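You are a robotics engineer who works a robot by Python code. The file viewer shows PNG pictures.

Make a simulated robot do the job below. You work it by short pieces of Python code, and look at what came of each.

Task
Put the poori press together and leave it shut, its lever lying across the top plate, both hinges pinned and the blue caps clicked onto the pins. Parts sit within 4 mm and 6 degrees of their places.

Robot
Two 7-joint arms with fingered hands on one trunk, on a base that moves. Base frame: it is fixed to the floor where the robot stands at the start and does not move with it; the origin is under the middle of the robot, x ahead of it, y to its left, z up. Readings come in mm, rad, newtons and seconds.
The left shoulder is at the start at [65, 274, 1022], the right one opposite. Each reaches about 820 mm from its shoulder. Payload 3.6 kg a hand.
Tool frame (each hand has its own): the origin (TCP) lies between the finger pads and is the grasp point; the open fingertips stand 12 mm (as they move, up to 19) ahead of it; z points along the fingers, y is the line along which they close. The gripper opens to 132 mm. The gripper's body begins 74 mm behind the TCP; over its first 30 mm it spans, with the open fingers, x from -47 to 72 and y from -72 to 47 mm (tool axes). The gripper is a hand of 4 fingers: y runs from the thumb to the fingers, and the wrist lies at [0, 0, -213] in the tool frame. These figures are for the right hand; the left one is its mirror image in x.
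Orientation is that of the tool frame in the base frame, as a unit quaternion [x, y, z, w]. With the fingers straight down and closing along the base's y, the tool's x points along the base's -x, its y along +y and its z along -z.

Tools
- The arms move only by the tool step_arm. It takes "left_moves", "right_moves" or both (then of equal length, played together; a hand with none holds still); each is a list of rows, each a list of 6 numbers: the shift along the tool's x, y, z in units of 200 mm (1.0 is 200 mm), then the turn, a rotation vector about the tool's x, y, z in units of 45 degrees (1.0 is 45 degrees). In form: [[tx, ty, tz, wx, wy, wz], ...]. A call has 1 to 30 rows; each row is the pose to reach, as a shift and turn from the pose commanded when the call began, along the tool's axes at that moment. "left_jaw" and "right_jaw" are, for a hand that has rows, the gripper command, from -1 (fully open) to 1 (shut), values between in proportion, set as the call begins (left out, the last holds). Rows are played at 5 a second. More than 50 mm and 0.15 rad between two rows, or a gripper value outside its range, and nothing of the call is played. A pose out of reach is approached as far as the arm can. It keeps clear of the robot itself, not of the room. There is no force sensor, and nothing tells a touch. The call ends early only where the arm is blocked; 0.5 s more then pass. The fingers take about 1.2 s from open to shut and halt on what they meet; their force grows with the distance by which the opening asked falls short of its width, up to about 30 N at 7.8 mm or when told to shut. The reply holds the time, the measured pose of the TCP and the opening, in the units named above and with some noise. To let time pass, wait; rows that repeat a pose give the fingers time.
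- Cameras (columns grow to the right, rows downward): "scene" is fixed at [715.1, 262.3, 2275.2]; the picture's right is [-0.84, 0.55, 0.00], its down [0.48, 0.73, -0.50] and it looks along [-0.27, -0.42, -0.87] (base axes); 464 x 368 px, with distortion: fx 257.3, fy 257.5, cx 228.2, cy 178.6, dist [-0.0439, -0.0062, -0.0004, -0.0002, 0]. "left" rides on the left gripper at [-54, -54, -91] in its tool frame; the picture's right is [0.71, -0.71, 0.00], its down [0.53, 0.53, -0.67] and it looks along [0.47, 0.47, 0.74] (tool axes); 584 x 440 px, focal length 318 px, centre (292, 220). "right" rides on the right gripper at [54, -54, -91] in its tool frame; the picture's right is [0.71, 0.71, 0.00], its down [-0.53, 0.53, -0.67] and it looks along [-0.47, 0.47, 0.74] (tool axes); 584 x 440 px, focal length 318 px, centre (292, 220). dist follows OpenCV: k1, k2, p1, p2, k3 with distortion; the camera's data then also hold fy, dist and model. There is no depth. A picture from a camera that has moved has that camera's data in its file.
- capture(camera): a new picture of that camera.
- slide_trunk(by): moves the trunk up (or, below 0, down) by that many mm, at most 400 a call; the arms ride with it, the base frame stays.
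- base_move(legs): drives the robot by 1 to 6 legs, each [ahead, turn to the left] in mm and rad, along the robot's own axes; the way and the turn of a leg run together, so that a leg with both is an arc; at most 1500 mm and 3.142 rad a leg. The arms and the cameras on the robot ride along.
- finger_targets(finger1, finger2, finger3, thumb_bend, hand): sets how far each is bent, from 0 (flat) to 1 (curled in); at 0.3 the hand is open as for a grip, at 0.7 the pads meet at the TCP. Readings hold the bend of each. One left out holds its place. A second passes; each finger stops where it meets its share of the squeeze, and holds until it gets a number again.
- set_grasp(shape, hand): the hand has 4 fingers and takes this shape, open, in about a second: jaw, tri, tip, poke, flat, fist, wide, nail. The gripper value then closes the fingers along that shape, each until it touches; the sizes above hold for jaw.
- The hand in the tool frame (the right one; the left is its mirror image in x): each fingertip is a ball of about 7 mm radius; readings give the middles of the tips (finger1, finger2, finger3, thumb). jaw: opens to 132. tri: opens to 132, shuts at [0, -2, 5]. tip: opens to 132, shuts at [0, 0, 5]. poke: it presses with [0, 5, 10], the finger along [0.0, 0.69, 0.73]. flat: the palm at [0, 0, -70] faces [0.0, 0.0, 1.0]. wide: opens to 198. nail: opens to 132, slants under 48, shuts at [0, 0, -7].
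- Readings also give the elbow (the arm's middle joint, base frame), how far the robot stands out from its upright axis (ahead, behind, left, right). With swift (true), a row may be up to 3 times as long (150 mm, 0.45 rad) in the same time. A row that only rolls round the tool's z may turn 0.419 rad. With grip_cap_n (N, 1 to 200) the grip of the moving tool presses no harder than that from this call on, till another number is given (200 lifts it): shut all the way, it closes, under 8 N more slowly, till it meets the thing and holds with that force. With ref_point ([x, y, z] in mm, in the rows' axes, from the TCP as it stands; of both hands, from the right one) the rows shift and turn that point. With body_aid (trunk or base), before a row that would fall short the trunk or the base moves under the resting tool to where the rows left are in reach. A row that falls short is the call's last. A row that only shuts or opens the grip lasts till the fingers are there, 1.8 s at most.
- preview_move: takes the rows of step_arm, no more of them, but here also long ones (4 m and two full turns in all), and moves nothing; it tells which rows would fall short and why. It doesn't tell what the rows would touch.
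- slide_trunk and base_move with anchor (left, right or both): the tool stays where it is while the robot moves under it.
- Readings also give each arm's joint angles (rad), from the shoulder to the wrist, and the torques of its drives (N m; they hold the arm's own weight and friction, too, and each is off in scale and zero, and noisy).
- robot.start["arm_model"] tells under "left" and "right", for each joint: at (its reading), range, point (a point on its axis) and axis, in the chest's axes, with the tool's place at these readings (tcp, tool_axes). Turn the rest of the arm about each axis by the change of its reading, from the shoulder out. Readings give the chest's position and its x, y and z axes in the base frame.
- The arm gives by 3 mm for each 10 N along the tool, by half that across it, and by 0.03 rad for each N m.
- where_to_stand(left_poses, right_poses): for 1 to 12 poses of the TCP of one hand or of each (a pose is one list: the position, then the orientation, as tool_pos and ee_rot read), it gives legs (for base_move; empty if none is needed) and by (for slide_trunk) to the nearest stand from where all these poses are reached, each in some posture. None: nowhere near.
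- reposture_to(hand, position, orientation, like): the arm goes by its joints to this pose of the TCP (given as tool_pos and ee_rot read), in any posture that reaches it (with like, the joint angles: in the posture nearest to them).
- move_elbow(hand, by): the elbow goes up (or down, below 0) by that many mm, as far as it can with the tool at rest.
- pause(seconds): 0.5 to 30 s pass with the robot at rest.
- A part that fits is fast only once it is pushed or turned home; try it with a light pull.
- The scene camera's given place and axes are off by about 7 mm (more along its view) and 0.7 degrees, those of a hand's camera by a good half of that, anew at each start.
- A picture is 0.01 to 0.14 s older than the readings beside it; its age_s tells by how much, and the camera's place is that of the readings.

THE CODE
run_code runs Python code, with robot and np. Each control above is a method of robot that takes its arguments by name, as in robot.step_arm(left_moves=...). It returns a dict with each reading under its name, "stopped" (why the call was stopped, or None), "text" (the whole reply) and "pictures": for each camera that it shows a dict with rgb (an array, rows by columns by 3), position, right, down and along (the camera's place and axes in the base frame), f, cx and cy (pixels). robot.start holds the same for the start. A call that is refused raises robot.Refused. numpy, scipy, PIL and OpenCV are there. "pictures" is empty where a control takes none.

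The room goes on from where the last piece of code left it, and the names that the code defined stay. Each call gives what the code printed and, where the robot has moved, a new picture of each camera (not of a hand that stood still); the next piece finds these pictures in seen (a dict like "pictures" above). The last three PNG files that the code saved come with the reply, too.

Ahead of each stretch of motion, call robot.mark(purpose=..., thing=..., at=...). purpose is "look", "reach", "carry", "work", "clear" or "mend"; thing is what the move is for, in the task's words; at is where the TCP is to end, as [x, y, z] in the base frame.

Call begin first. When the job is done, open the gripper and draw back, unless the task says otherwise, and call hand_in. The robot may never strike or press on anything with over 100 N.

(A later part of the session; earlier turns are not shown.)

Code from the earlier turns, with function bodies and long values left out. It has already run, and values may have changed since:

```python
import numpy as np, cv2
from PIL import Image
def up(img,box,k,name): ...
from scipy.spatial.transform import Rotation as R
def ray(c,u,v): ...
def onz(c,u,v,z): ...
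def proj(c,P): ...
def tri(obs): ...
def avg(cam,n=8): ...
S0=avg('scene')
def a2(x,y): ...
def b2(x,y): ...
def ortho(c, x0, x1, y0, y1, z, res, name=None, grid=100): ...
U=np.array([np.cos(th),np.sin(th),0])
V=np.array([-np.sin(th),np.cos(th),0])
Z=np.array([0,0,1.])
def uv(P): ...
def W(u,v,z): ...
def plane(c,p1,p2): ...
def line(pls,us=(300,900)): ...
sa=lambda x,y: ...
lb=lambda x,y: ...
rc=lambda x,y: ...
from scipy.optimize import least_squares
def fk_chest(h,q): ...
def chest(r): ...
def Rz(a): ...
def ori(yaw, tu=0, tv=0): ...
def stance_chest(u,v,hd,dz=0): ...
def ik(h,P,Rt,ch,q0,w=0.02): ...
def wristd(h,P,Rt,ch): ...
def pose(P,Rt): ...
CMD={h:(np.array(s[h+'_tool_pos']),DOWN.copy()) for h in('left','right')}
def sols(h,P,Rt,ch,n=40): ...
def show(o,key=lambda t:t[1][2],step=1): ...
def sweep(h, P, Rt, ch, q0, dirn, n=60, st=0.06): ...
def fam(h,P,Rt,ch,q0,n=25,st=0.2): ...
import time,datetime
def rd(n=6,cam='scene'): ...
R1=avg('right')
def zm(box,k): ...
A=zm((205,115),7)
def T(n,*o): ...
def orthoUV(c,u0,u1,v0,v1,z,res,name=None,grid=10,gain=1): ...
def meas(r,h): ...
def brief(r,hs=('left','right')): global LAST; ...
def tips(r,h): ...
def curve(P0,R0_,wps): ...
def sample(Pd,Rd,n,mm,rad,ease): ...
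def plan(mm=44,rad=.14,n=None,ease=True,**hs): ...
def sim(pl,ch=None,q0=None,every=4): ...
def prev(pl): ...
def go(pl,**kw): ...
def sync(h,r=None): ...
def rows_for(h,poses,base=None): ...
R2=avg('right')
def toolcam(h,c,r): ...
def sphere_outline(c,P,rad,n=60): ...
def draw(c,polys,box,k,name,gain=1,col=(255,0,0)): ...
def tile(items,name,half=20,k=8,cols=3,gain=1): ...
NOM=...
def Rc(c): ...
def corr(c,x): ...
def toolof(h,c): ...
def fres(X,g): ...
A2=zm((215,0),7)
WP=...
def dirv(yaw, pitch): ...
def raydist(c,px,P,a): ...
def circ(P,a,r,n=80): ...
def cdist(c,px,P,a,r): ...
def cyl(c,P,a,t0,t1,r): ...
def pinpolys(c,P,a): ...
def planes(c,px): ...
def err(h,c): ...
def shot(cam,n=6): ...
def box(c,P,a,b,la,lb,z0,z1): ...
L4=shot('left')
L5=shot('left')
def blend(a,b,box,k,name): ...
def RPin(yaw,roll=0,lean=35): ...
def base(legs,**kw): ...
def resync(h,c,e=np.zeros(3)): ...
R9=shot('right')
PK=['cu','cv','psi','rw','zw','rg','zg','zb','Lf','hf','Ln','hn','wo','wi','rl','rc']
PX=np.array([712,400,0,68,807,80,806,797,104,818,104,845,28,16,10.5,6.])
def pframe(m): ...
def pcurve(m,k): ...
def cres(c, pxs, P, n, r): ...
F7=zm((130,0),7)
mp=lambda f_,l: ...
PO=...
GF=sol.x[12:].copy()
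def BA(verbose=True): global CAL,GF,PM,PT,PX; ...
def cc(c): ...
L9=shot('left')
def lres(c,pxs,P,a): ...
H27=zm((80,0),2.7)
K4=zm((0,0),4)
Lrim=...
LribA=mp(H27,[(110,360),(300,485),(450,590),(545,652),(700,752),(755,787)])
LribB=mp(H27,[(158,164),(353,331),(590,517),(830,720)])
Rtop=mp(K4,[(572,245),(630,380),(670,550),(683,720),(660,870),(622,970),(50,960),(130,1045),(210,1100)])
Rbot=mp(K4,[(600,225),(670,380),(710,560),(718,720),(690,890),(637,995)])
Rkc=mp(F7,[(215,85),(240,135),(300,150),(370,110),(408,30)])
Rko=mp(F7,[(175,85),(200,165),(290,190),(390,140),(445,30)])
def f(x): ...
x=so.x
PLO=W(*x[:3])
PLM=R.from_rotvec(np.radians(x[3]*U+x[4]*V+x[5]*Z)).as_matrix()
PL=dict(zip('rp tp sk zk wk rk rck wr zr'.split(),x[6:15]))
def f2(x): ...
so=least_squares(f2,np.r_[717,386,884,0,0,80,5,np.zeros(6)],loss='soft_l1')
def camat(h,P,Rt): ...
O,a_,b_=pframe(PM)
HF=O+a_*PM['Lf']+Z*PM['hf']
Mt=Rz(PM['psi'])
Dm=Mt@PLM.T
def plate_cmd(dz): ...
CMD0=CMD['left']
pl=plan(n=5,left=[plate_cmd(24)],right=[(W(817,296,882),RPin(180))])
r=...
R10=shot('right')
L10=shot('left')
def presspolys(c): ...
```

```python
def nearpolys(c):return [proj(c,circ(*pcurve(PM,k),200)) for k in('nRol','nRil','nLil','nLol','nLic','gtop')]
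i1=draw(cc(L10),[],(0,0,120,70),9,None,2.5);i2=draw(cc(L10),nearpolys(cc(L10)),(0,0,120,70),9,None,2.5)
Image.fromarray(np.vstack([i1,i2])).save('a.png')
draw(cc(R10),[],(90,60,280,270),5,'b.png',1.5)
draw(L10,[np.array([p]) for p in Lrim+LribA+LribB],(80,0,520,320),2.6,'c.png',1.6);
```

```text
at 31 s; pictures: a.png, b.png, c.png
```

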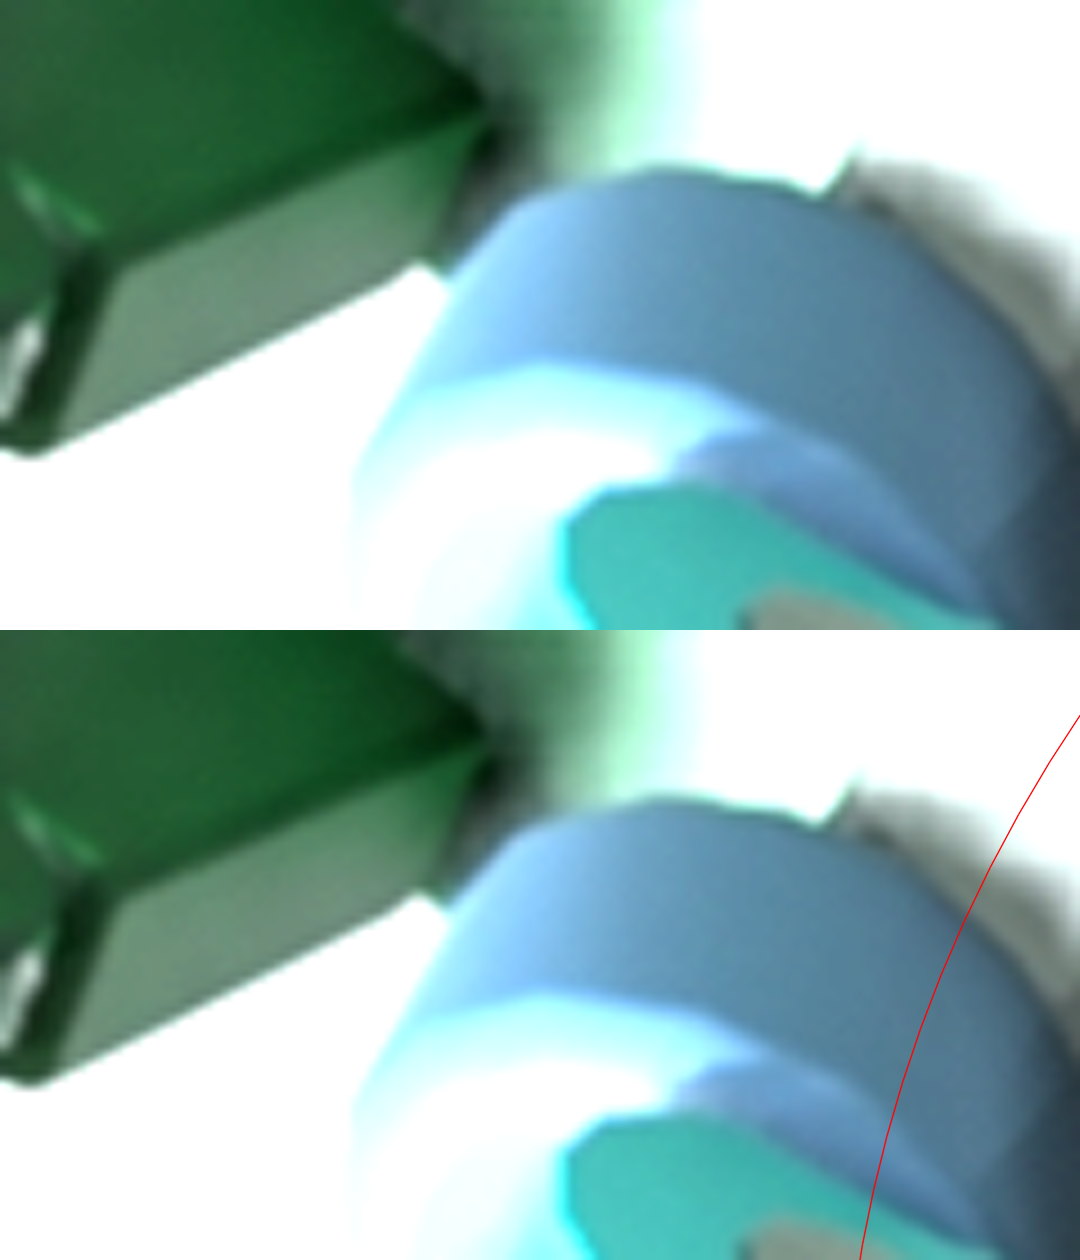

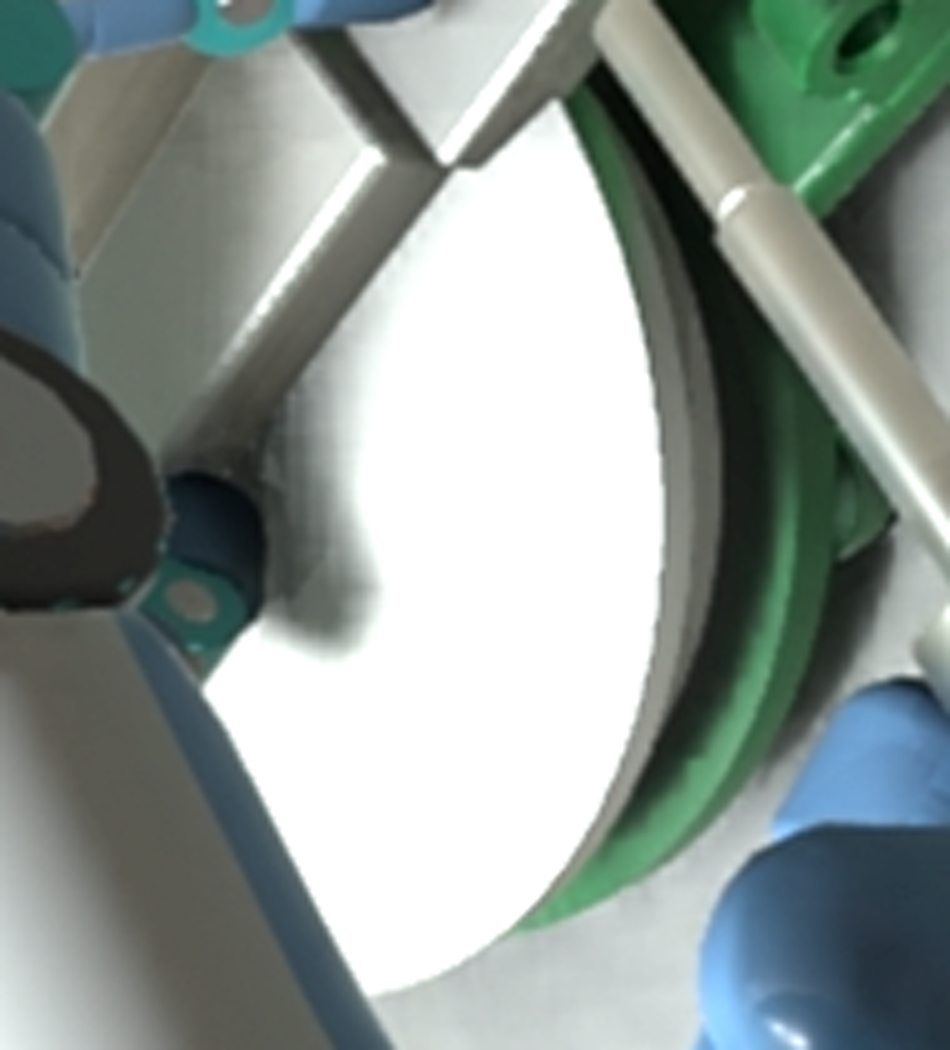

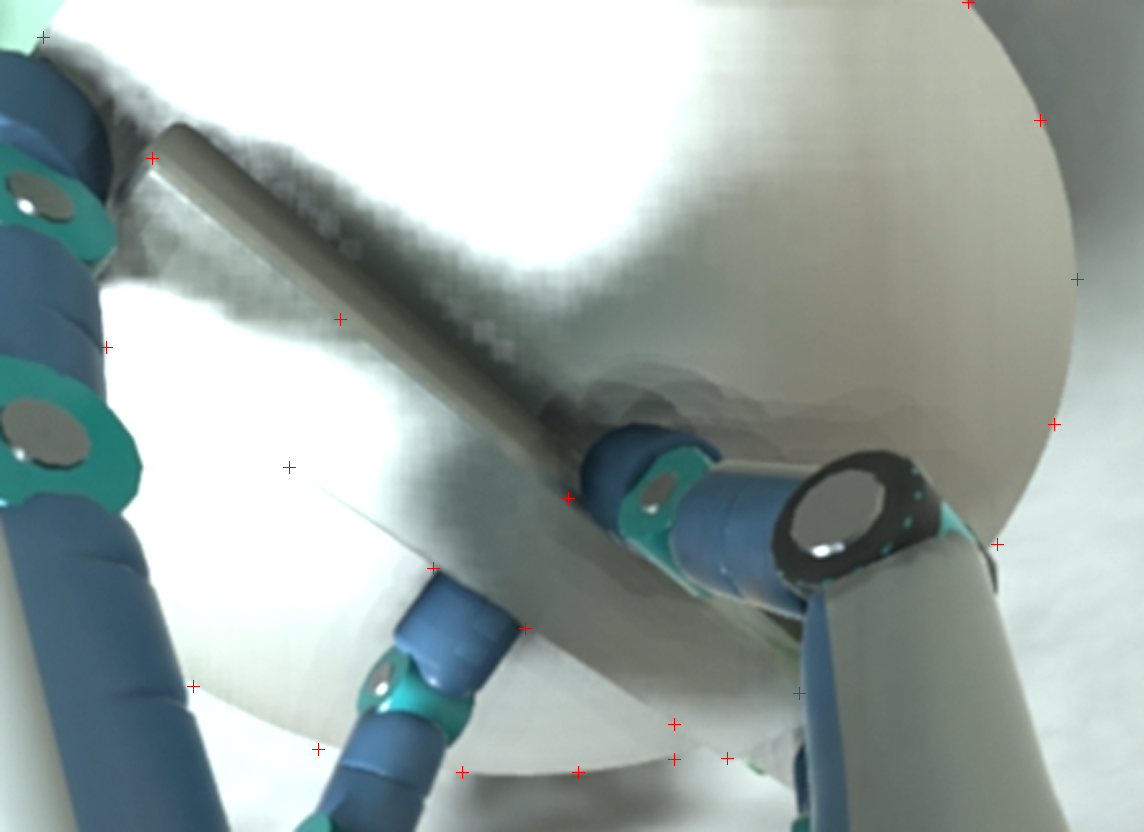

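```python
M7=zm((170,0),7);N9=zm((0,0),9);P5=zm((90,60),5)
PO+=[(R10,'fRil',mp(M7,[(492,420),(520,365),(580,300),(640,270)])),(R10,'fRol',mp(M7,[(568,540),(575,497),(610,435)])),(R10,'fRoc',mp(M7,[(605,500),(640,450),(700,412),(718,435),(690,497),(640,530)])),
 (R10,'white',mp(P5,[(640,170),(700,310),(722,470),(710,590)])),(R10,'gtop',mp(P5,[(808,480),(790,620),(735,760),(620,875)])),(R10,'gbot',mp(P5,[(835,500),(815,640),(750,780)]))]
PAR={}   # extra parameters: name -> [value(array), prior mean, prior sigma]
def par(n,v,sg=None):PAR[n]=[np.atleast_1d(np.array(v,float)),np.atleast_1d(np.array(v,float)),None if sg is None else np.atleast_1d(sg)]
FAC=[]   # (name, views, function(cs,m,p))
def pose6(x):
    M=R.from_rotvec(np.radians(x[3]*U+x[4]*V+x[5]*Z)).as_matrix();return W(*x[:3]),M@U,M@V,M@Z
par('tab',[26.5,810]);par('pl',[80,6,105.7,11.3,15,8.5,5.8,11,20.5],[1,2,2,2,.7,1,1,.5,2]);par('pl9',[716,384.5,885,0,3.3,0]);par('pl10',[713,401,836,0,0,0])
def f_tab(cs,m,p):
    O,a,b=pframe(m);E_=O-b*p['tab'][0]+Z*p['tab'][1]
    return np.r_[lres(cs(R9),mp(F7,[(790,500),(875,428),(955,352),(1015,283)]),E_+a*90,a),lres(cs(R10),mp(M7,[(555,690),(655,572),(775,462),(812,418)]),E_+a*90,a),
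       lres(cs(L10),mp(N9,[(55,450),(240,355),(415,263)]),E_-a*110,a)/2.5,lres(cs(L10),mp(N9,[(125,270),(470,118)]),O-b*m['wi']+Z*p['tab'][1]-a*110,a)/2.5,(m['wo']+.3-p['tab'][0])/.7]
def f_plate(key,Lc,Rc_,top,bot,kc,ko):
    def f(cs,m,p):
        O,a,b,n=pose6(p[key]);rp,tp,sk,zk,wk,rk,rck,wr,zr=p['pl'];K=O+a*sk+n*zk-b*wk;cl,cr=cs(Lc),cs(Rc_)
        return np.r_[cres(cl,Lrim,O+n*tp,n,rp),lres(cl,LribA,O+n*zr-b*wr,a),lres(cl,LribB,O+n*zr+b*wr,a)/2,cres(cr,top,O+n*tp,n,rp),cres(cr,bot,O,n,rp),cres(cr,kc,K,b,rck),cres(cr,ko,K,b,rk)]/.8
    return f
FAC+=[('tab',[L10],f_tab),('pl9',[L9],f_plate('pl9',L9,R9,Rtop,Rbot,Rkc,Rko)),
 ('pl10',[L10],f_plate('pl10',L10,R10,mp(P5,[(557,100),(620,250),(660,420),(660,590),(620,770),(530,910),(440,975),(380,997)]),mp(P5,[(640,220),(685,400),(690,580),(650,750)]),
   mp(M7,[(347,310),(380,255),(440,218),(478,245),(455,310),(385,348)]),mp(M7,[(313,345),(345,262),(400,205),(460,185),(513,225),(490,300),(440,355),(380,382)]))),
 ('design',[],lambda cs,m,p:np.r_[(p['pl'][2]-m['Lf'])/.5,(p['pl'][3]-(m['hf']-m['zw']))/1.0])]
from scipy.sparse import lil_matrix
def BA(verbose=False,nfev=15):
    global CAL,PT,PX,PM,GF
    names=list(WP);P0=[tri([(cc(c),*p) for c,p,_ in WP[n]])[0] for n in names]
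    views=[]
    for c in [o[0] for n in names for o in WP[n]]+[o[0] for o in PO]+[v for o in FAC for v in o[1]]:
        if c['cam']!='scene' and not any(c is v for v in views):views.append(c)
    nv=len(views);npk=len(PK);pn=list(PAR);sz=[len(PAR[k][0]) for k in pn];npar=sum(sz);o0=29+npk
    def f(x,full=False):
        X={'right':x[:6],'left':x[6:12],'scene':x[12:18]};g=x[18:29];m=dict(zip(PK,x[29:o0]));p=dict(zip(pn,np.split(x[o0:o0+npar],np.cumsum(sz)[:-1])));y=x[o0+npar:];dv=y[:6*nv].reshape(-1,6);Ps=y[6*nv:].reshape(-1,3)
        cs={id(v):corr(corr(v,X[v['cam']]),dv[i]) for i,v in enumerate(views)};cs[id(S0)]=corr(S0,X['scene'])
        w=[(proj(cs[id(c)],P)[0]-q)/sg for n,P in zip(names,Ps) for c,q,sg in WP[n]]
        e=[cres(cs[id(c)],px,*pcurve(m,k))/.7 for c,k,px in PO]
        fa=[fn(lambda c:cs[id(c)],m,p) for _,_,fn in FAC]
        if full:return w,Ps,dv,e,m,p,fa
        return np.r_[np.ravel(w),np.concatenate(e),np.concatenate(fa),np.concatenate([(p[k]-PAR[k][1])/PAR[k][2] for k in pn if PAR[k][2] is not None]),fres(X,g),x[:3]/3,x[3:6]/.4,x[6:9]/3,x[9:12]/.4,x[12:15]/6,x[15:18]/.6,(dv/[.6,.6,.6,.1,.1,.1]).ravel()]
    so=least_squares(f,np.r_[CAL['right'],CAL['left'],CAL['scene'],GF,PX,np.concatenate([PAR[k][0] for k in pn]),np.ravel([v.get('dv',np.zeros(6)) for v in views]),np.ravel(P0)],loss='soft_l1',f_scale=1.5,max_nfev=nfev)
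    x=so.x;CAL={'right':x[:6],'left':x[6:12],'scene':x[12:18]};GF=x[18:29];PX=x[29:o0];w,Ps,dv,e,PM,p,fa=f(x,True);PT=dict(zip(names,Ps))
    for v,d in zip(views,dv):v['dv']=d
    sd=np.sqrt(np.diag(np.linalg.pinv(so.jac.T@so.jac)))
    for i,k in enumerate(CAL):print(k,np.round(CAL[k],2).tolist(),np.round(sd[6*i:6*i+6],2).tolist())
    print({k:(round(float(v),1),round(float(q),1)) for k,v,q in zip(PK,PX,sd[29:])})
    for k,q in zip(pn,np.split(sd[o0:o0+npar],np.cumsum(sz)[:-1])):PAR[k][0]=p[k];print(k,np.round(p[k],2).tolist(),q)
    for (n,_,_),v in list(zip(FAC,fa))[-5:]:print(n,v)
    if verbose:
        for (c,k,_),ee in list(zip(PO,e))[-verbose:]:print(k,ee)
        print(np.round(dv,2)[-4:].tolist())
t=time.time();BA(6);print(time.time()-t)
O,a_,b_=pframe(PM);HF=O+a_*PM['Lf']+Z*PM['hf'];HN=O-a_*PM['Ln']+Z*PM['hn']
Op,ap,bp,np_=pose6(PAR['pl10'][0]);plm=PAR['pl'][0];K=Op+ap*plm[2]+np_*plm[3]
print('knuckle-hinge',(K-HF)@a_,(K-HF)@b_,(K-HF)@Z,'centre',(Op-O)@a_,(Op-O)@b_,Op[2]-PM['zw'])
```

```text
right [-2.73, 0.16, -7.75, -0.56, -0.19, 0.32] [0.29, 0.42, 0.93, 0.11, 0.1, 0.1]
left [-0.41, -2.95, -3.54, 0.16, -0.12, -0.33] [0.35, 0.45, 0.91, 0.13, 0.13, 0.11]
scene [-0.43, 0.45, -1.1, -0.18, -0.2, 0.09] [5.61, 5.67, 5.23, 0.22, 0.21, 0.4]
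{'cu': (714.8, 0.6), 'cv': (400.2, 0.8), 'psi': (-0.3, 0.4), 'rw': (68.3, 0.4), 'zw': (812.4, 1.2), 'rg': (79.7, 0.5), 'zg': (811.6, 1.3), 'zb': (802.2, 1.3), 'Lf': (106.2, 0.5), 'hf': (824.1, 1.6), 'Ln': (105.0, 0.8), 'hn': (841.7, 1.2), 'wo': (26.5, 0.6), 'wi': (16.6, 0.6), 'rl': (9.5, 0.3), 'rc': (6.0, 0.2)}
tab [27.82, 813.96] [0.8 1.7]
pl [79.74, 6.24, 106.35, 11.02, 15.18, 8.42, 5.73, 10.99, 20.63] [0.4 0.3 0.5 1.  0.6 0.2 0.2 0.2 0.6]
pl9 [716.38, 385.5, 885.09, -0.19, 3.28, -0.29] [0.5 0.6 0.8 0.3 0.2 0.3]
pl10 [713.97, 401.7, 833.6, 0.21, -0.01, -0.22] [0.6 0.6 0.9 0.3 0.3 0.3]
tab [-2.2  0.3  2.   2.1 -0.7 -1.6  0.5  0.2  8.9  0.7 -7.1 11.9 -2.8 -1.4]
pl9 [ 0.6 -0.4 -0.1 -0.7  0.5  0.6 -0.8 -1.   1.9 -0.4 -0.5  0.2 -0.5  1.3  0.8 -0.6 -1.3 -0.8  0.8 -0.3  1.2 -0.6 -0.2 -0.5  0.5 -0.1 -0.6  0.   0.2 -0.5 -0.
  0.3 -0.4 -0.   0.8 -0.3  0.3  0.1  0.1 -0.3  0.5 -0.9  0.3  0.  -0.1 -0.3]
pl10 [ 1.  -0.1  0.  -0.7  0.4  0.7 -0.7 -0.8  2.3 -0.  -0.2 -0.  -0.7  1.3  0.8 -0.5 -1.1 -1.1  0.6 -0.4  1.2 -0.5 -0.1  1.   0.4  0.7  0.3  0.3  0.7 -0.8 -0.2
  0.1 -0.1  0.  -0.3  0.4 -0.5 -0.1 -0.7  0.4 -0.7  0.2  0.3  0.3  0.   0.4  0.4]
design [ 0.2 -0.6]
fRil [ 0.2 -0.9 -0.   0.9]
fRol [-0.3 -0.3  1.2]
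fRoc [-0.5 -0.7  0.2 -1.7  0.5  0.8]
white [-0.8  0.2 -0.3 -1.1]
gtop [ 2.3  1.1 -0.2 -4.2]
gbot [-0.   0.3 -0.1]
[[0.47, -0.62, 0.0, 0.04, 0.02, -0.01], [-0.6, -0.29, -0.07, 0.02, -0.04, 0.03], [-1.2, 0.23, 0.87, -0.01, -0.03, 0.02], [-0.29, -0.25, -0.98, 0.01, -0.02, 0.01]]
19.147250652313232
knuckle-hinge -0.7128673009833371 1.5940452489404582 20.60267135585798 centre -0.8299299623745316 1.5502823730585833 21.180852442690934
at 31 s; pictures: none, as the robot has not moved
```

```python
def f_tab(cs,m,p):
    O,a,b=pframe(m);E_=O-b*p['tab'][0]+Z*p['tab'][1]
    return np.r_[(m['wo']+.3-p['tab'][0])/.7,(p['tab'][1]-810)/5]
FAC[0]=('tab',[L10],f_tab)
BA()
def rel(key):
    global O,a_,b_,HF,HN
    O,a_,b_=pframe(PM);HF=O+a_*PM['Lf']+Z*PM['hf'];HN=O-a_*PM['Ln']+Z*PM['hn']
    Op,ap,bp,np_=pose6(PAR[key][0]);plm=PAR['pl'][0];K=Op+ap*plm[2]+np_*plm[3]
    print('knuckle-hinge',np.array([(K-HF)@a_,(K-HF)@b_,(K-HF)@Z]),'centre',np.array([(Op-O)@a_,(Op-O)@b_,Op[2]-PM['zw']]));return K-HF
d=rel('pl10')
assert abs(d@b_-1.5)<1
P,Rt=CMD['left'];sh=-(d-Z*d[2])
r=go({'left':[(P+sh-Z*1,Rt),(P+sh-Z*5,Rt),(P+sh-Z*10,Rt),(P+sh-Z*13,Rt)]});tips(r,'left')
R11=shot('right');L11=shot('left');err('left',L11);err('right',R11)
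draw(cc(R11),[],(170,0,320,110),7,'a.png',1.8);blend(L10,L11,(60,0,520,340),2.4,'b.png')
```

```text
right [-2.82, 0.32, -7.54, -0.5, -0.15, 0.34] [0.29, 0.43, 0.93, 0.11, 0.1, 0.1]
left [-0.44, -2.78, -3.35, 0.22, -0.1, -0.33] [0.35, 0.45, 0.91, 0.13, 0.14, 0.11]
scene [-0.43, 0.46, -1.0, -0.18, -0.19, 0.08] [5.6, 5.68, 5.22, 0.22, 0.21, 0.4]
{'cu': (714.3, 0.6), 'cv': (400.9, 0.9), 'psi': (-0.2, 0.4), 'rw': (68.3, 0.4), 'zw': (811.2, 1.3), 'rg': (79.9, 0.5), 'zg': (810.4, 1.3), 'zb': (801.0, 1.4), 'Lf': (106.1, 0.5), 'hf': (822.0, 1.7), 'Ln': (105.2, 0.8), 'hn': (840.6, 1.3), 'wo': (26.2, 0.6), 'wi': (16.2, 0.6), 'rl': (9.5, 0.3), 'rc': (6.0, 0.2)}
tab [26.49, 810.0] [0.9 5. ]
pl [79.64, 6.23, 106.1, 10.68, 15.09, 8.43, 5.74, 10.98, 20.68] [0.4 0.3 0.5 1.  0.6 0.2 0.2 0.2 0.6]
pl9 [716.46, 385.49, 885.0, -0.16, 3.24, -0.22] [0.5 0.6 0.8 0.3 0.2 0.3]
pl10 [714.19, 401.73, 833.8, 0.21, -0.01, -0.15] [0.6 0.6 0.9 0.3 0.3 0.3]
tab [0. 0.]
pl9 [ 0.6 -0.4 -0.1 -0.6  0.5  0.6 -0.9 -1.1  2.  -0.3 -0.5  0.2 -0.5  1.3  0.8 -0.6 -1.3 -0.8  0.8 -0.3  1.2 -0.6 -0.2 -0.5  0.5 -0.1 -0.6 -0.   0.2 -0.5  0.
  0.3 -0.4  0.   0.8 -0.3  0.3  0.2  0.1 -0.3  0.5 -0.9  0.3  0.  -0.1 -0.3]
pl10 [ 0.9 -0.2  0.  -0.7  0.5  0.7 -0.7 -0.8  2.3  0.  -0.2 -0.1 -0.7  1.3  0.8 -0.5 -1.1 -1.1  0.6 -0.4  1.2 -0.5 -0.   1.   0.4  0.7  0.2  0.1  0.5 -0.7 -0.1
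  0.2 -0.1  0.  -0.3  0.3 -0.5 -0.2 -0.7  0.4 -0.7  0.2  0.2  0.2  0.   0.4  0.4]
design [ 0.  -0.2]
knuckle-hinge [-0.1  0.9 22.5] centre [-0.1  0.8 22.6]
left uv [718.6 401.8 842.5] w 20.8 q [ 1.88  0.59 -1.63  1.13 -1.24  1.37  2.  ] elbow [ 432.2  484.3 1087.9] tq [19.33, 4.62, 6.53, -2.7, -0.19, -0.26, -0.28]
left err uv [-1.1  0.5  0.3] rot [0.03, 0.08, -0.07]
left [0.25, 0.65, 0.27, 0.65] [[-77.5, -0.1, 3.4], [-0.2, 16.9, 4.1], [76.0, 0.0, 4.3], [0.2, -14.7, 4.6]]
left cam-derived [717.9 400.9 842.1] err [-1.7 -0.4 -0. ] rot [0.08, 0.13, -0.06]
right cam-derived [816.8 295.8 881. ] err [-0.2 -0.2 -1. ] rot [0.07, -0.11, 0.12]
at 32 s; pictures: scene, left, a.png, b.png
```

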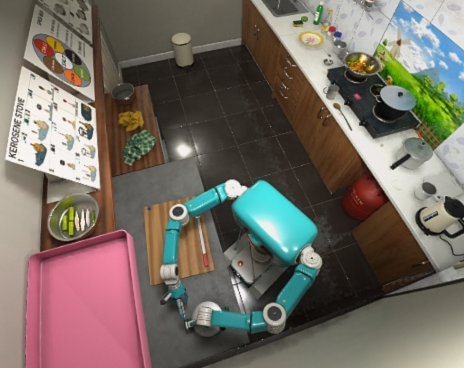

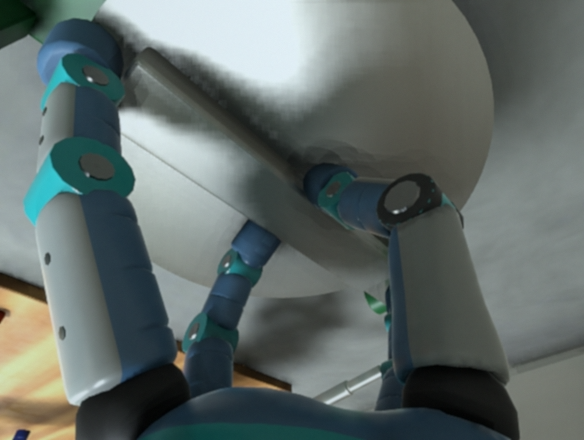

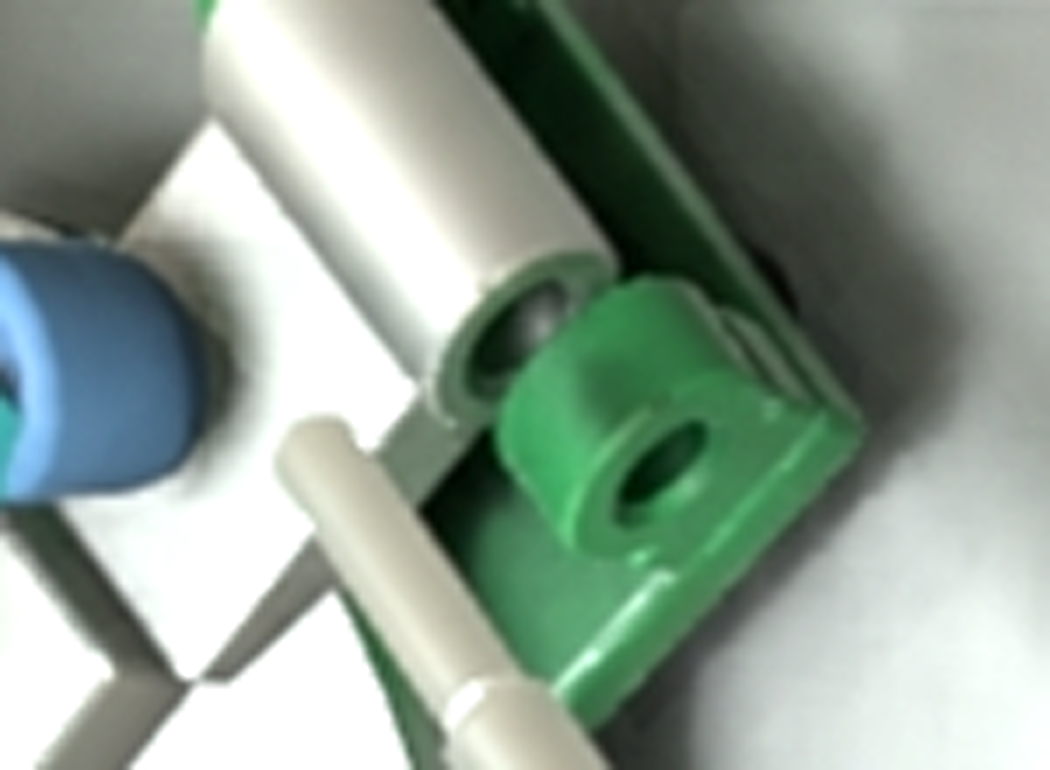

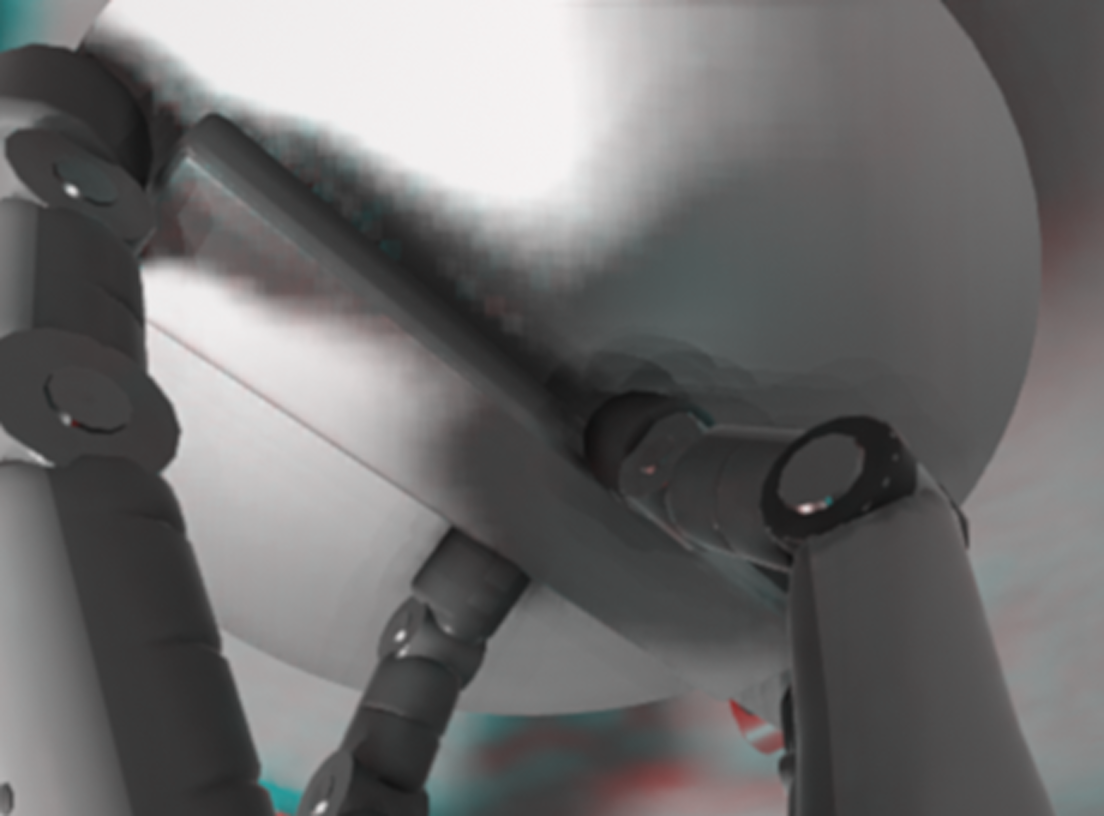

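```python
P,Rt=CMD['left']
r=go({'left':[(P-Z*4,Rt),(P-Z*8,Rt),(P-Z*10,Rt)]});tips(r,'left')
R12=shot('right');L12=shot('left');err('left',L12);err('right',R12)
draw(cc(R12),[],(170,0,320,110),7,'a.png',1.8);blend(L10,L12,(60,0,520,340),2.4,'b.png');draw(cc(L12),[],(290,260,420,420),6,'c.png',1.3);
```

```text
left uv [718.4 401.  832.5] w 20.8 q [ 1.87  0.59 -1.64  1.13 -1.24  1.36  2.01] elbow [ 431.3  492.8 1086. ] tq [19.02, 3.9, 6.53, -2.6, -0.1, -0.27, -0.29]
left err uv [-1.3 -0.3  0.3] rot [0.03, 0.08, -0.07]
left [0.25, 0.65, 0.27, 0.65] [[-77.5, -0.1, 3.4], [-0.2, 16.9, 4.1], [76.0, 0.0, 4.3], [0.2, -14.7, 4.6]]
left cam-derived [717.9 401.5 831.6] err [-1.8  0.1 -0.6] rot [0.26, 0.13, -0.2]
right cam-derived [816.8 296.  880.9] err [-0.2  0.  -1.1] rot [0.06, -0.1, 0.13]
at 33 s; pictures: scene, left, a.png, b.png, c.png
```

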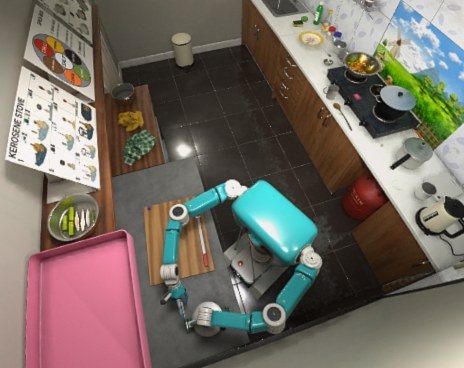

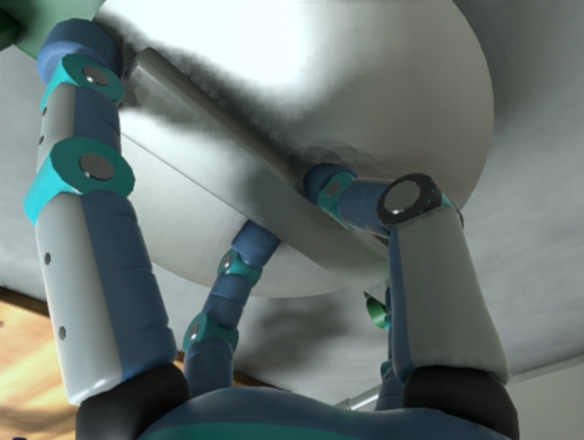

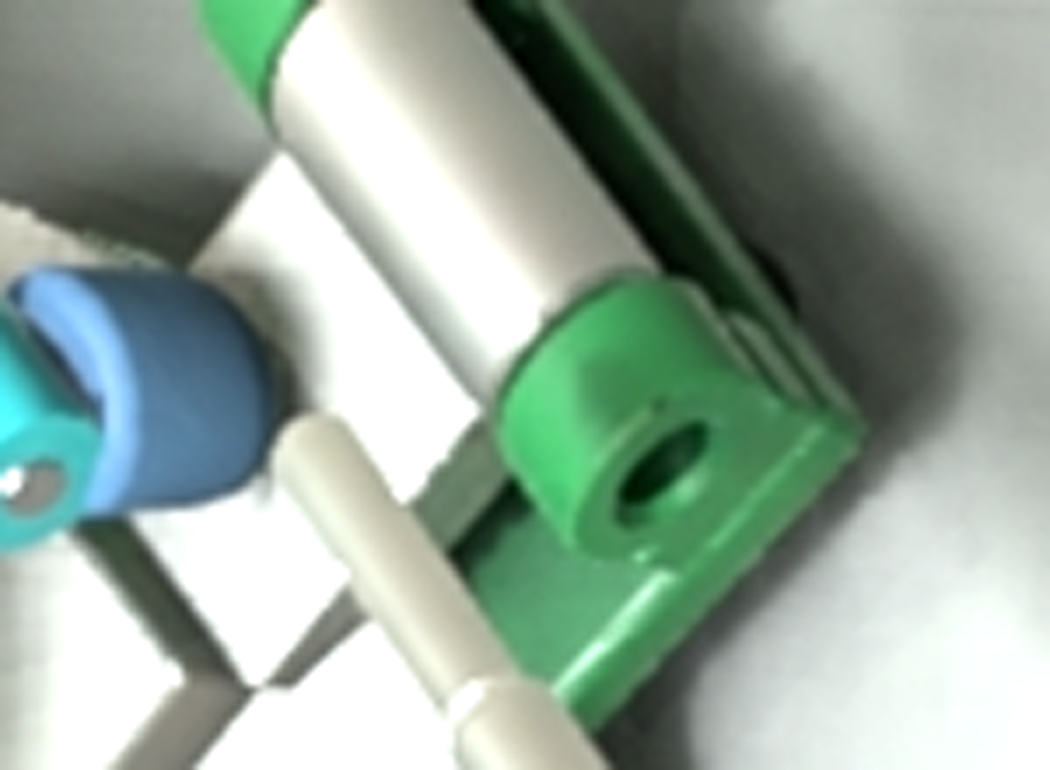

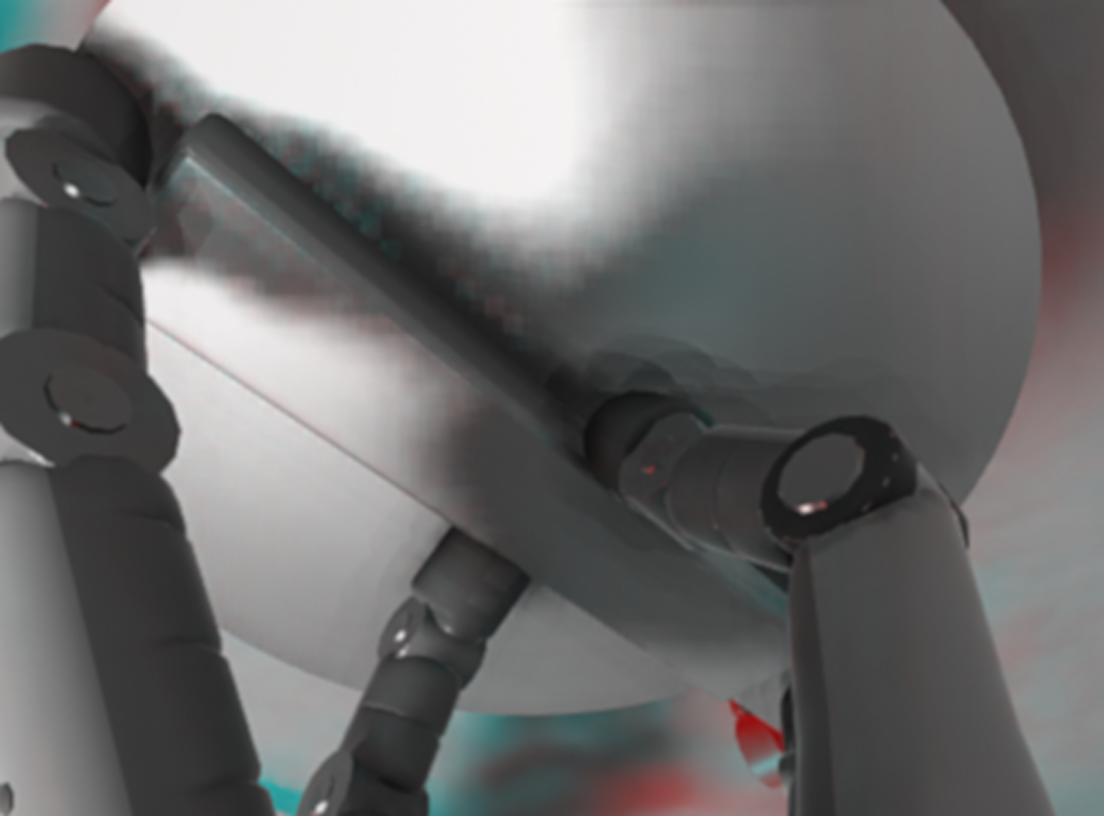

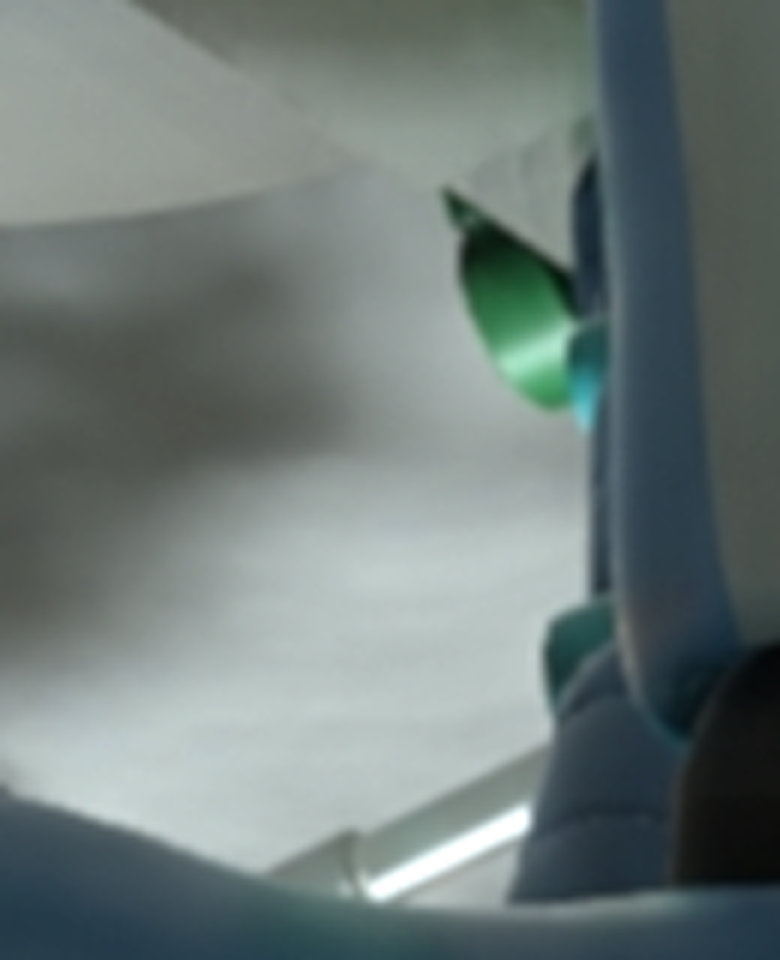

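```python
draw(R10,[],(195,45,345,230),6,'a.png',1.3);draw(L10,[],(270,325,390,415),9,'b.png',1.0);draw(R12,[],(195,45,345,230),6,'c.png',1.3);
```

```text
at 33 s; pictures: a.png, b.png, c.png
```

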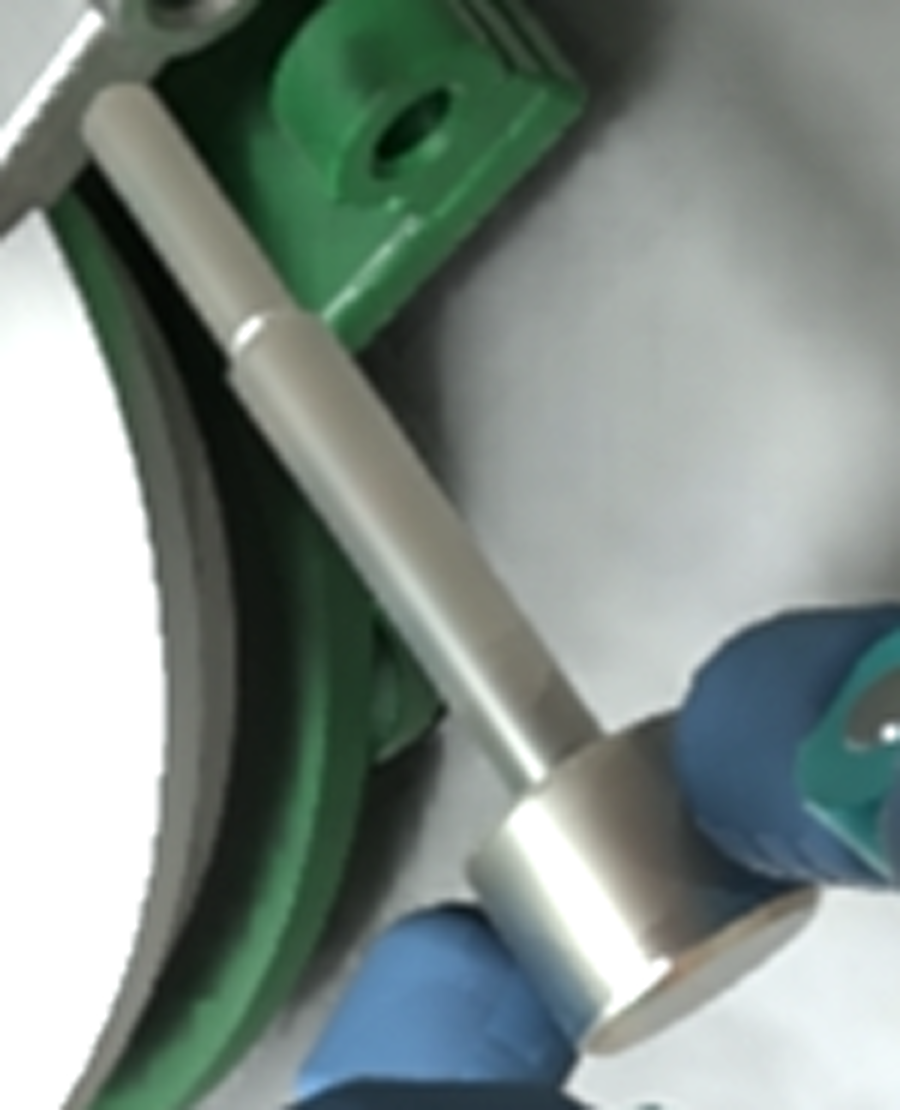

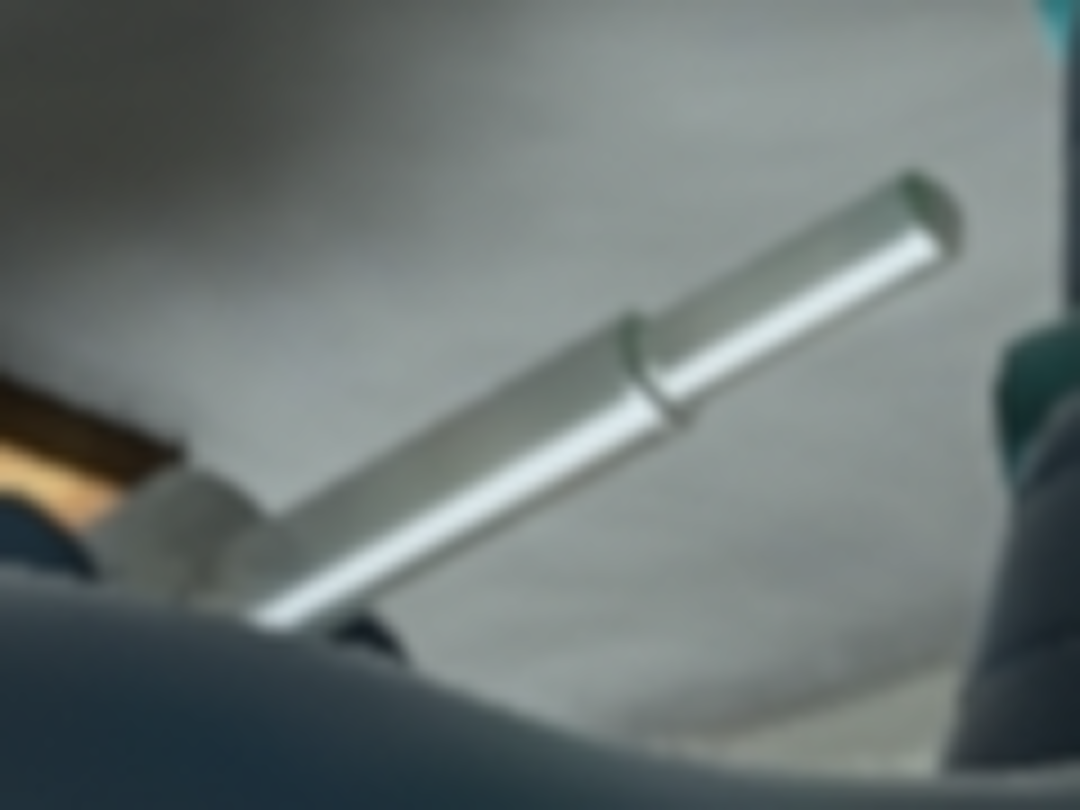

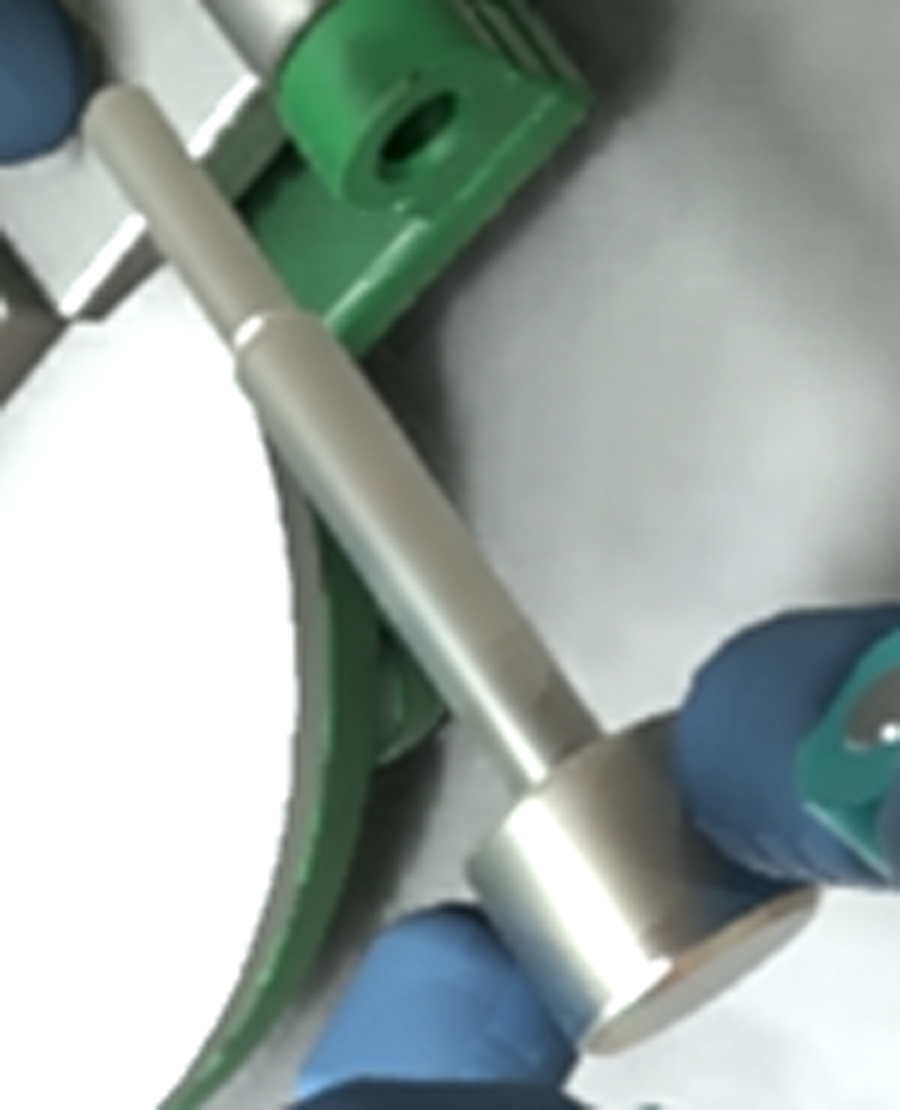

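```python
def sres(c,pxs,P,a,r):
    # pixel distance of points from the silhouette of a cylinder
    out=[]
    for px in pxs:
        o,d=ray(c,*px);n=np.cross(d,a);n/=np.linalg.norm(n)
        w=P-o;t=(w@d-(w@a)*(a@d))/(1-(a@d)**2)
        out.append((abs(w@n)-r)*c['f']/(t*(d@c['along'])))
    return np.array(out)
par('pin',[9.6,15.2,3.95,40,2.65,63],[.5,.7,.2,.7,.2,.7])
def f_pin(key,obs):
    def f(cs,m,p):
        x=p[key];P=W(*x[:3]);a=dirv(x[3],x[4]);rh,lh,r1,l1,r2,l2=p['pin'];res=[]
        for c,k,px in obs:
            c=cs(c)
            if k in('sh','s1','s2'):res.append(sres(c,px,P,a,{'sh':rh,'s1':r1,'s2':r2}[k]))
            else:
                t,r_={'end':(-lh,rh),'under':(0,rh),'step':(l1,r1),'tip':(l2,r2),'tip0':(l2,0)}[k];res.append(cres(c,px,P+a*t,a,r_)*.7)
        return np.concatenate(res)/.6
    return f
Q6=zm((195,45),6);Q9=zm((270,325),9)
par('pin10',[817,308,874,0,-4])
OB10=[(R10,'s2',mp(Q6,[(88,140),(228,348),(152,92),(292,303)])),(R10,'s1',mp(Q6,[(232,385),(340,550),(445,700),(505,790),(325,325),(465,520),(607,735)])),(R10,'sh',mp(Q6,[(470,885),(530,975)])),
 (R10,'tip',mp(Q6,[(108,88)])),(R10,'step',mp(Q6,[(262,319)])),(R10,'under',mp(Q6,[(500,820),(560,768),(660,716)])),(R10,'end',mp(Q6,[(585,1045),(660,972),(760,905),(817,900),(760,965),(660,1032)])),
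 (L10,'s2',mp(Q9,[(655,325),(900,175),(700,395),(950,258)])),(L10,'s1',mp(Q9,[(275,520),(620,318),(335,622),(680,425)])),(L10,'tip0',mp(Q9,[(932,212)])),(L10,'step',mp(Q9,[(640,385)]))]
FAC.append(('pin10',[],f_pin('pin10',OB10)))
par('pinA',[661.4,-256.3,801.5,2.9,0])
FAC.append(('pinA',[],f_pin('pinA',[(R2,'sh',mp(A2,[(560,855),(645,985),(762,698),(858,835)])),(R2,'s1',mp(A2,[(330,372),(585,755),(415,315),(668,680)])),(R2,'s2',mp(A2,[(180,110),(315,310),(243,78),(378,280)])),
  (R2,'under',mp(A2,[(600,765),(690,692)])),(R2,'end',mp(A2,[(720,928),(800,872),(775,950)])),(R2,'step',mp(A2,[(360,305)])),(R2,'tip',mp(A2,[(200,65)])),(R1,'tip0',[A(917,297)])])))
FAC.append(('pinAz',[],lambda cs,m,p:np.r_[(p['pinA'][2]-p['pin'][0]-791.5)/1.0,p['pinA'][4]/1.5]))
L6z=zm((290,260),6)
PO+=[(L12,'fRol',mp(L6z,[(462,262),(475,330),(510,385),(548,408)])),
     (R12,'fRil',mp(M7,[(497,420),(525,365),(585,302),(640,277)])),(R12,'fRol',mp(M7,[(573,540),(580,500),(615,437),(680,390)])),(R12,'fLil',mp(M7,[(262,95),(280,45),(318,5)]))]
BA(4)
rel('pl10')
```

```text
right [-2.8, 0.36, -7.16, -0.48, -0.15, 0.35] [0.28, 0.41, 0.87, 0.1, 0.1, 0.1]
left [-0.54, -2.73, -3.07, 0.23, -0.05, -0.32] [0.34, 0.44, 0.86, 0.13, 0.13, 0.11]
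scene [-0.47, 0.47, -0.9, -0.19, -0.19, 0.07] [5.61, 5.68, 5.21, 0.22, 0.21, 0.4]
{'cu': (714.4, 0.5), 'cv': (400.4, 0.6), 'psi': (-0.0, 0.3), 'rw': (68.2, 0.3), 'zw': (810.8, 1.0), 'rg': (79.8, 0.4), 'zg': (810.1, 1.1), 'zb': (800.7, 1.1), 'Lf': (105.6, 0.5), 'hf': (820.6, 0.9), 'Ln': (105.2, 0.7), 'hn': (840.3, 1.2), 'wo': (25.9, 0.3), 'wi': (15.9, 0.2), 'rl': (9.5, 0.2), 'rc': (6.1, 0.2)}
tab [26.23, 810.0] [0.7 5. ]
pl [79.77, 6.21, 105.62, 9.82, 15.15, 8.44, 5.74, 11.01, 20.64] [0.3 0.3 0.5 0.9 0.6 0.2 0.2 0.2 0.6]
pl9 [716.67, 385.25, 884.75, -0.09, 3.11, -0.11] [0.5 0.5 0.8 0.3 0.2 0.3]
pl10 [714.62, 401.5, 834.03, 0.3, -0.06, -0.17] [0.5 0.5 0.9 0.3 0.3 0.3]
pin [9.71, 15.09, 3.99, 40.68, 2.74, 63.34] [0.1 0.3 0.1 0.4 0.1 0.4]
pin10 [816.81, 308.24, 872.45, -1.16, -6.7] [0.5 0.5 0.9 0.3 0.4]
pinA [661.51, -256.48, 801.26, 3.0, -0.14] [0.5 0.6 0.9 0.3 0.8]
pl10 [ 1.  -0.1  0.  -0.7  0.4  0.8 -0.6 -0.7  2.4  0.2 -0.3 -0.  -0.7  1.2  0.7 -0.6 -1.2 -1.1  0.6 -0.4  1.2 -0.6 -0.   1.1  0.5  0.9  0.3  0.   0.3 -0.8 -0.1
  0.3  0.   0.1 -0.3  0.3 -0.6 -0.2 -0.7  0.4 -0.7  0.2  0.1  0.2  0.   0.4  0.4]
design [ 0. -0.]
pin10 [ 0.5  0.4  1.3  0.4  0.4  1.   0.   0.1 -0.3  1.3  0.1  0.1  0.   0.5  0.5 -0.7 -0.2 -0.1 -0.   0.8  1.3 -0.2  1.   1.1 -1.1  0.  -0.6 -0.1 -0.6 -0.6 -0.8
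 -1.5  0.7 -0.4 -0.5]
pinA [ 0.2  0.3 -0.8  0.2  0.3 -0.2 -1.1  1.2 -0.3 -0.9 -0.2  0.1 -0.2  0.9 -0.1  0.   0.6 -0.4  0.3 -0.7 -0.3]
pinAz [ 0.1 -0.1]
fRol [-0.5  0.9  0.7 -0.8]
fRil [ 0.1 -0.8 -0.2  0.1]
fRol [-0.5 -0.7  0.9  0.6]
fLil [ 1.2  0.4 -1.4]
[[0.3, 0.06, -0.11, -0.01, 0.03, -0.01], [-0.4, -0.08, -0.16, 0.02, -0.04, -0.0], [-0.96, 0.81, 0.47, -0.05, -0.01, -0.01], [-0.29, -0.22, -0.99, 0.0, -0.01, 0.01]]
knuckle-hinge [ 0.3  0.8 23.4] centre [ 0.3  1.1 23.3]
at 33 s; pictures: none, as the robot has not moved
```

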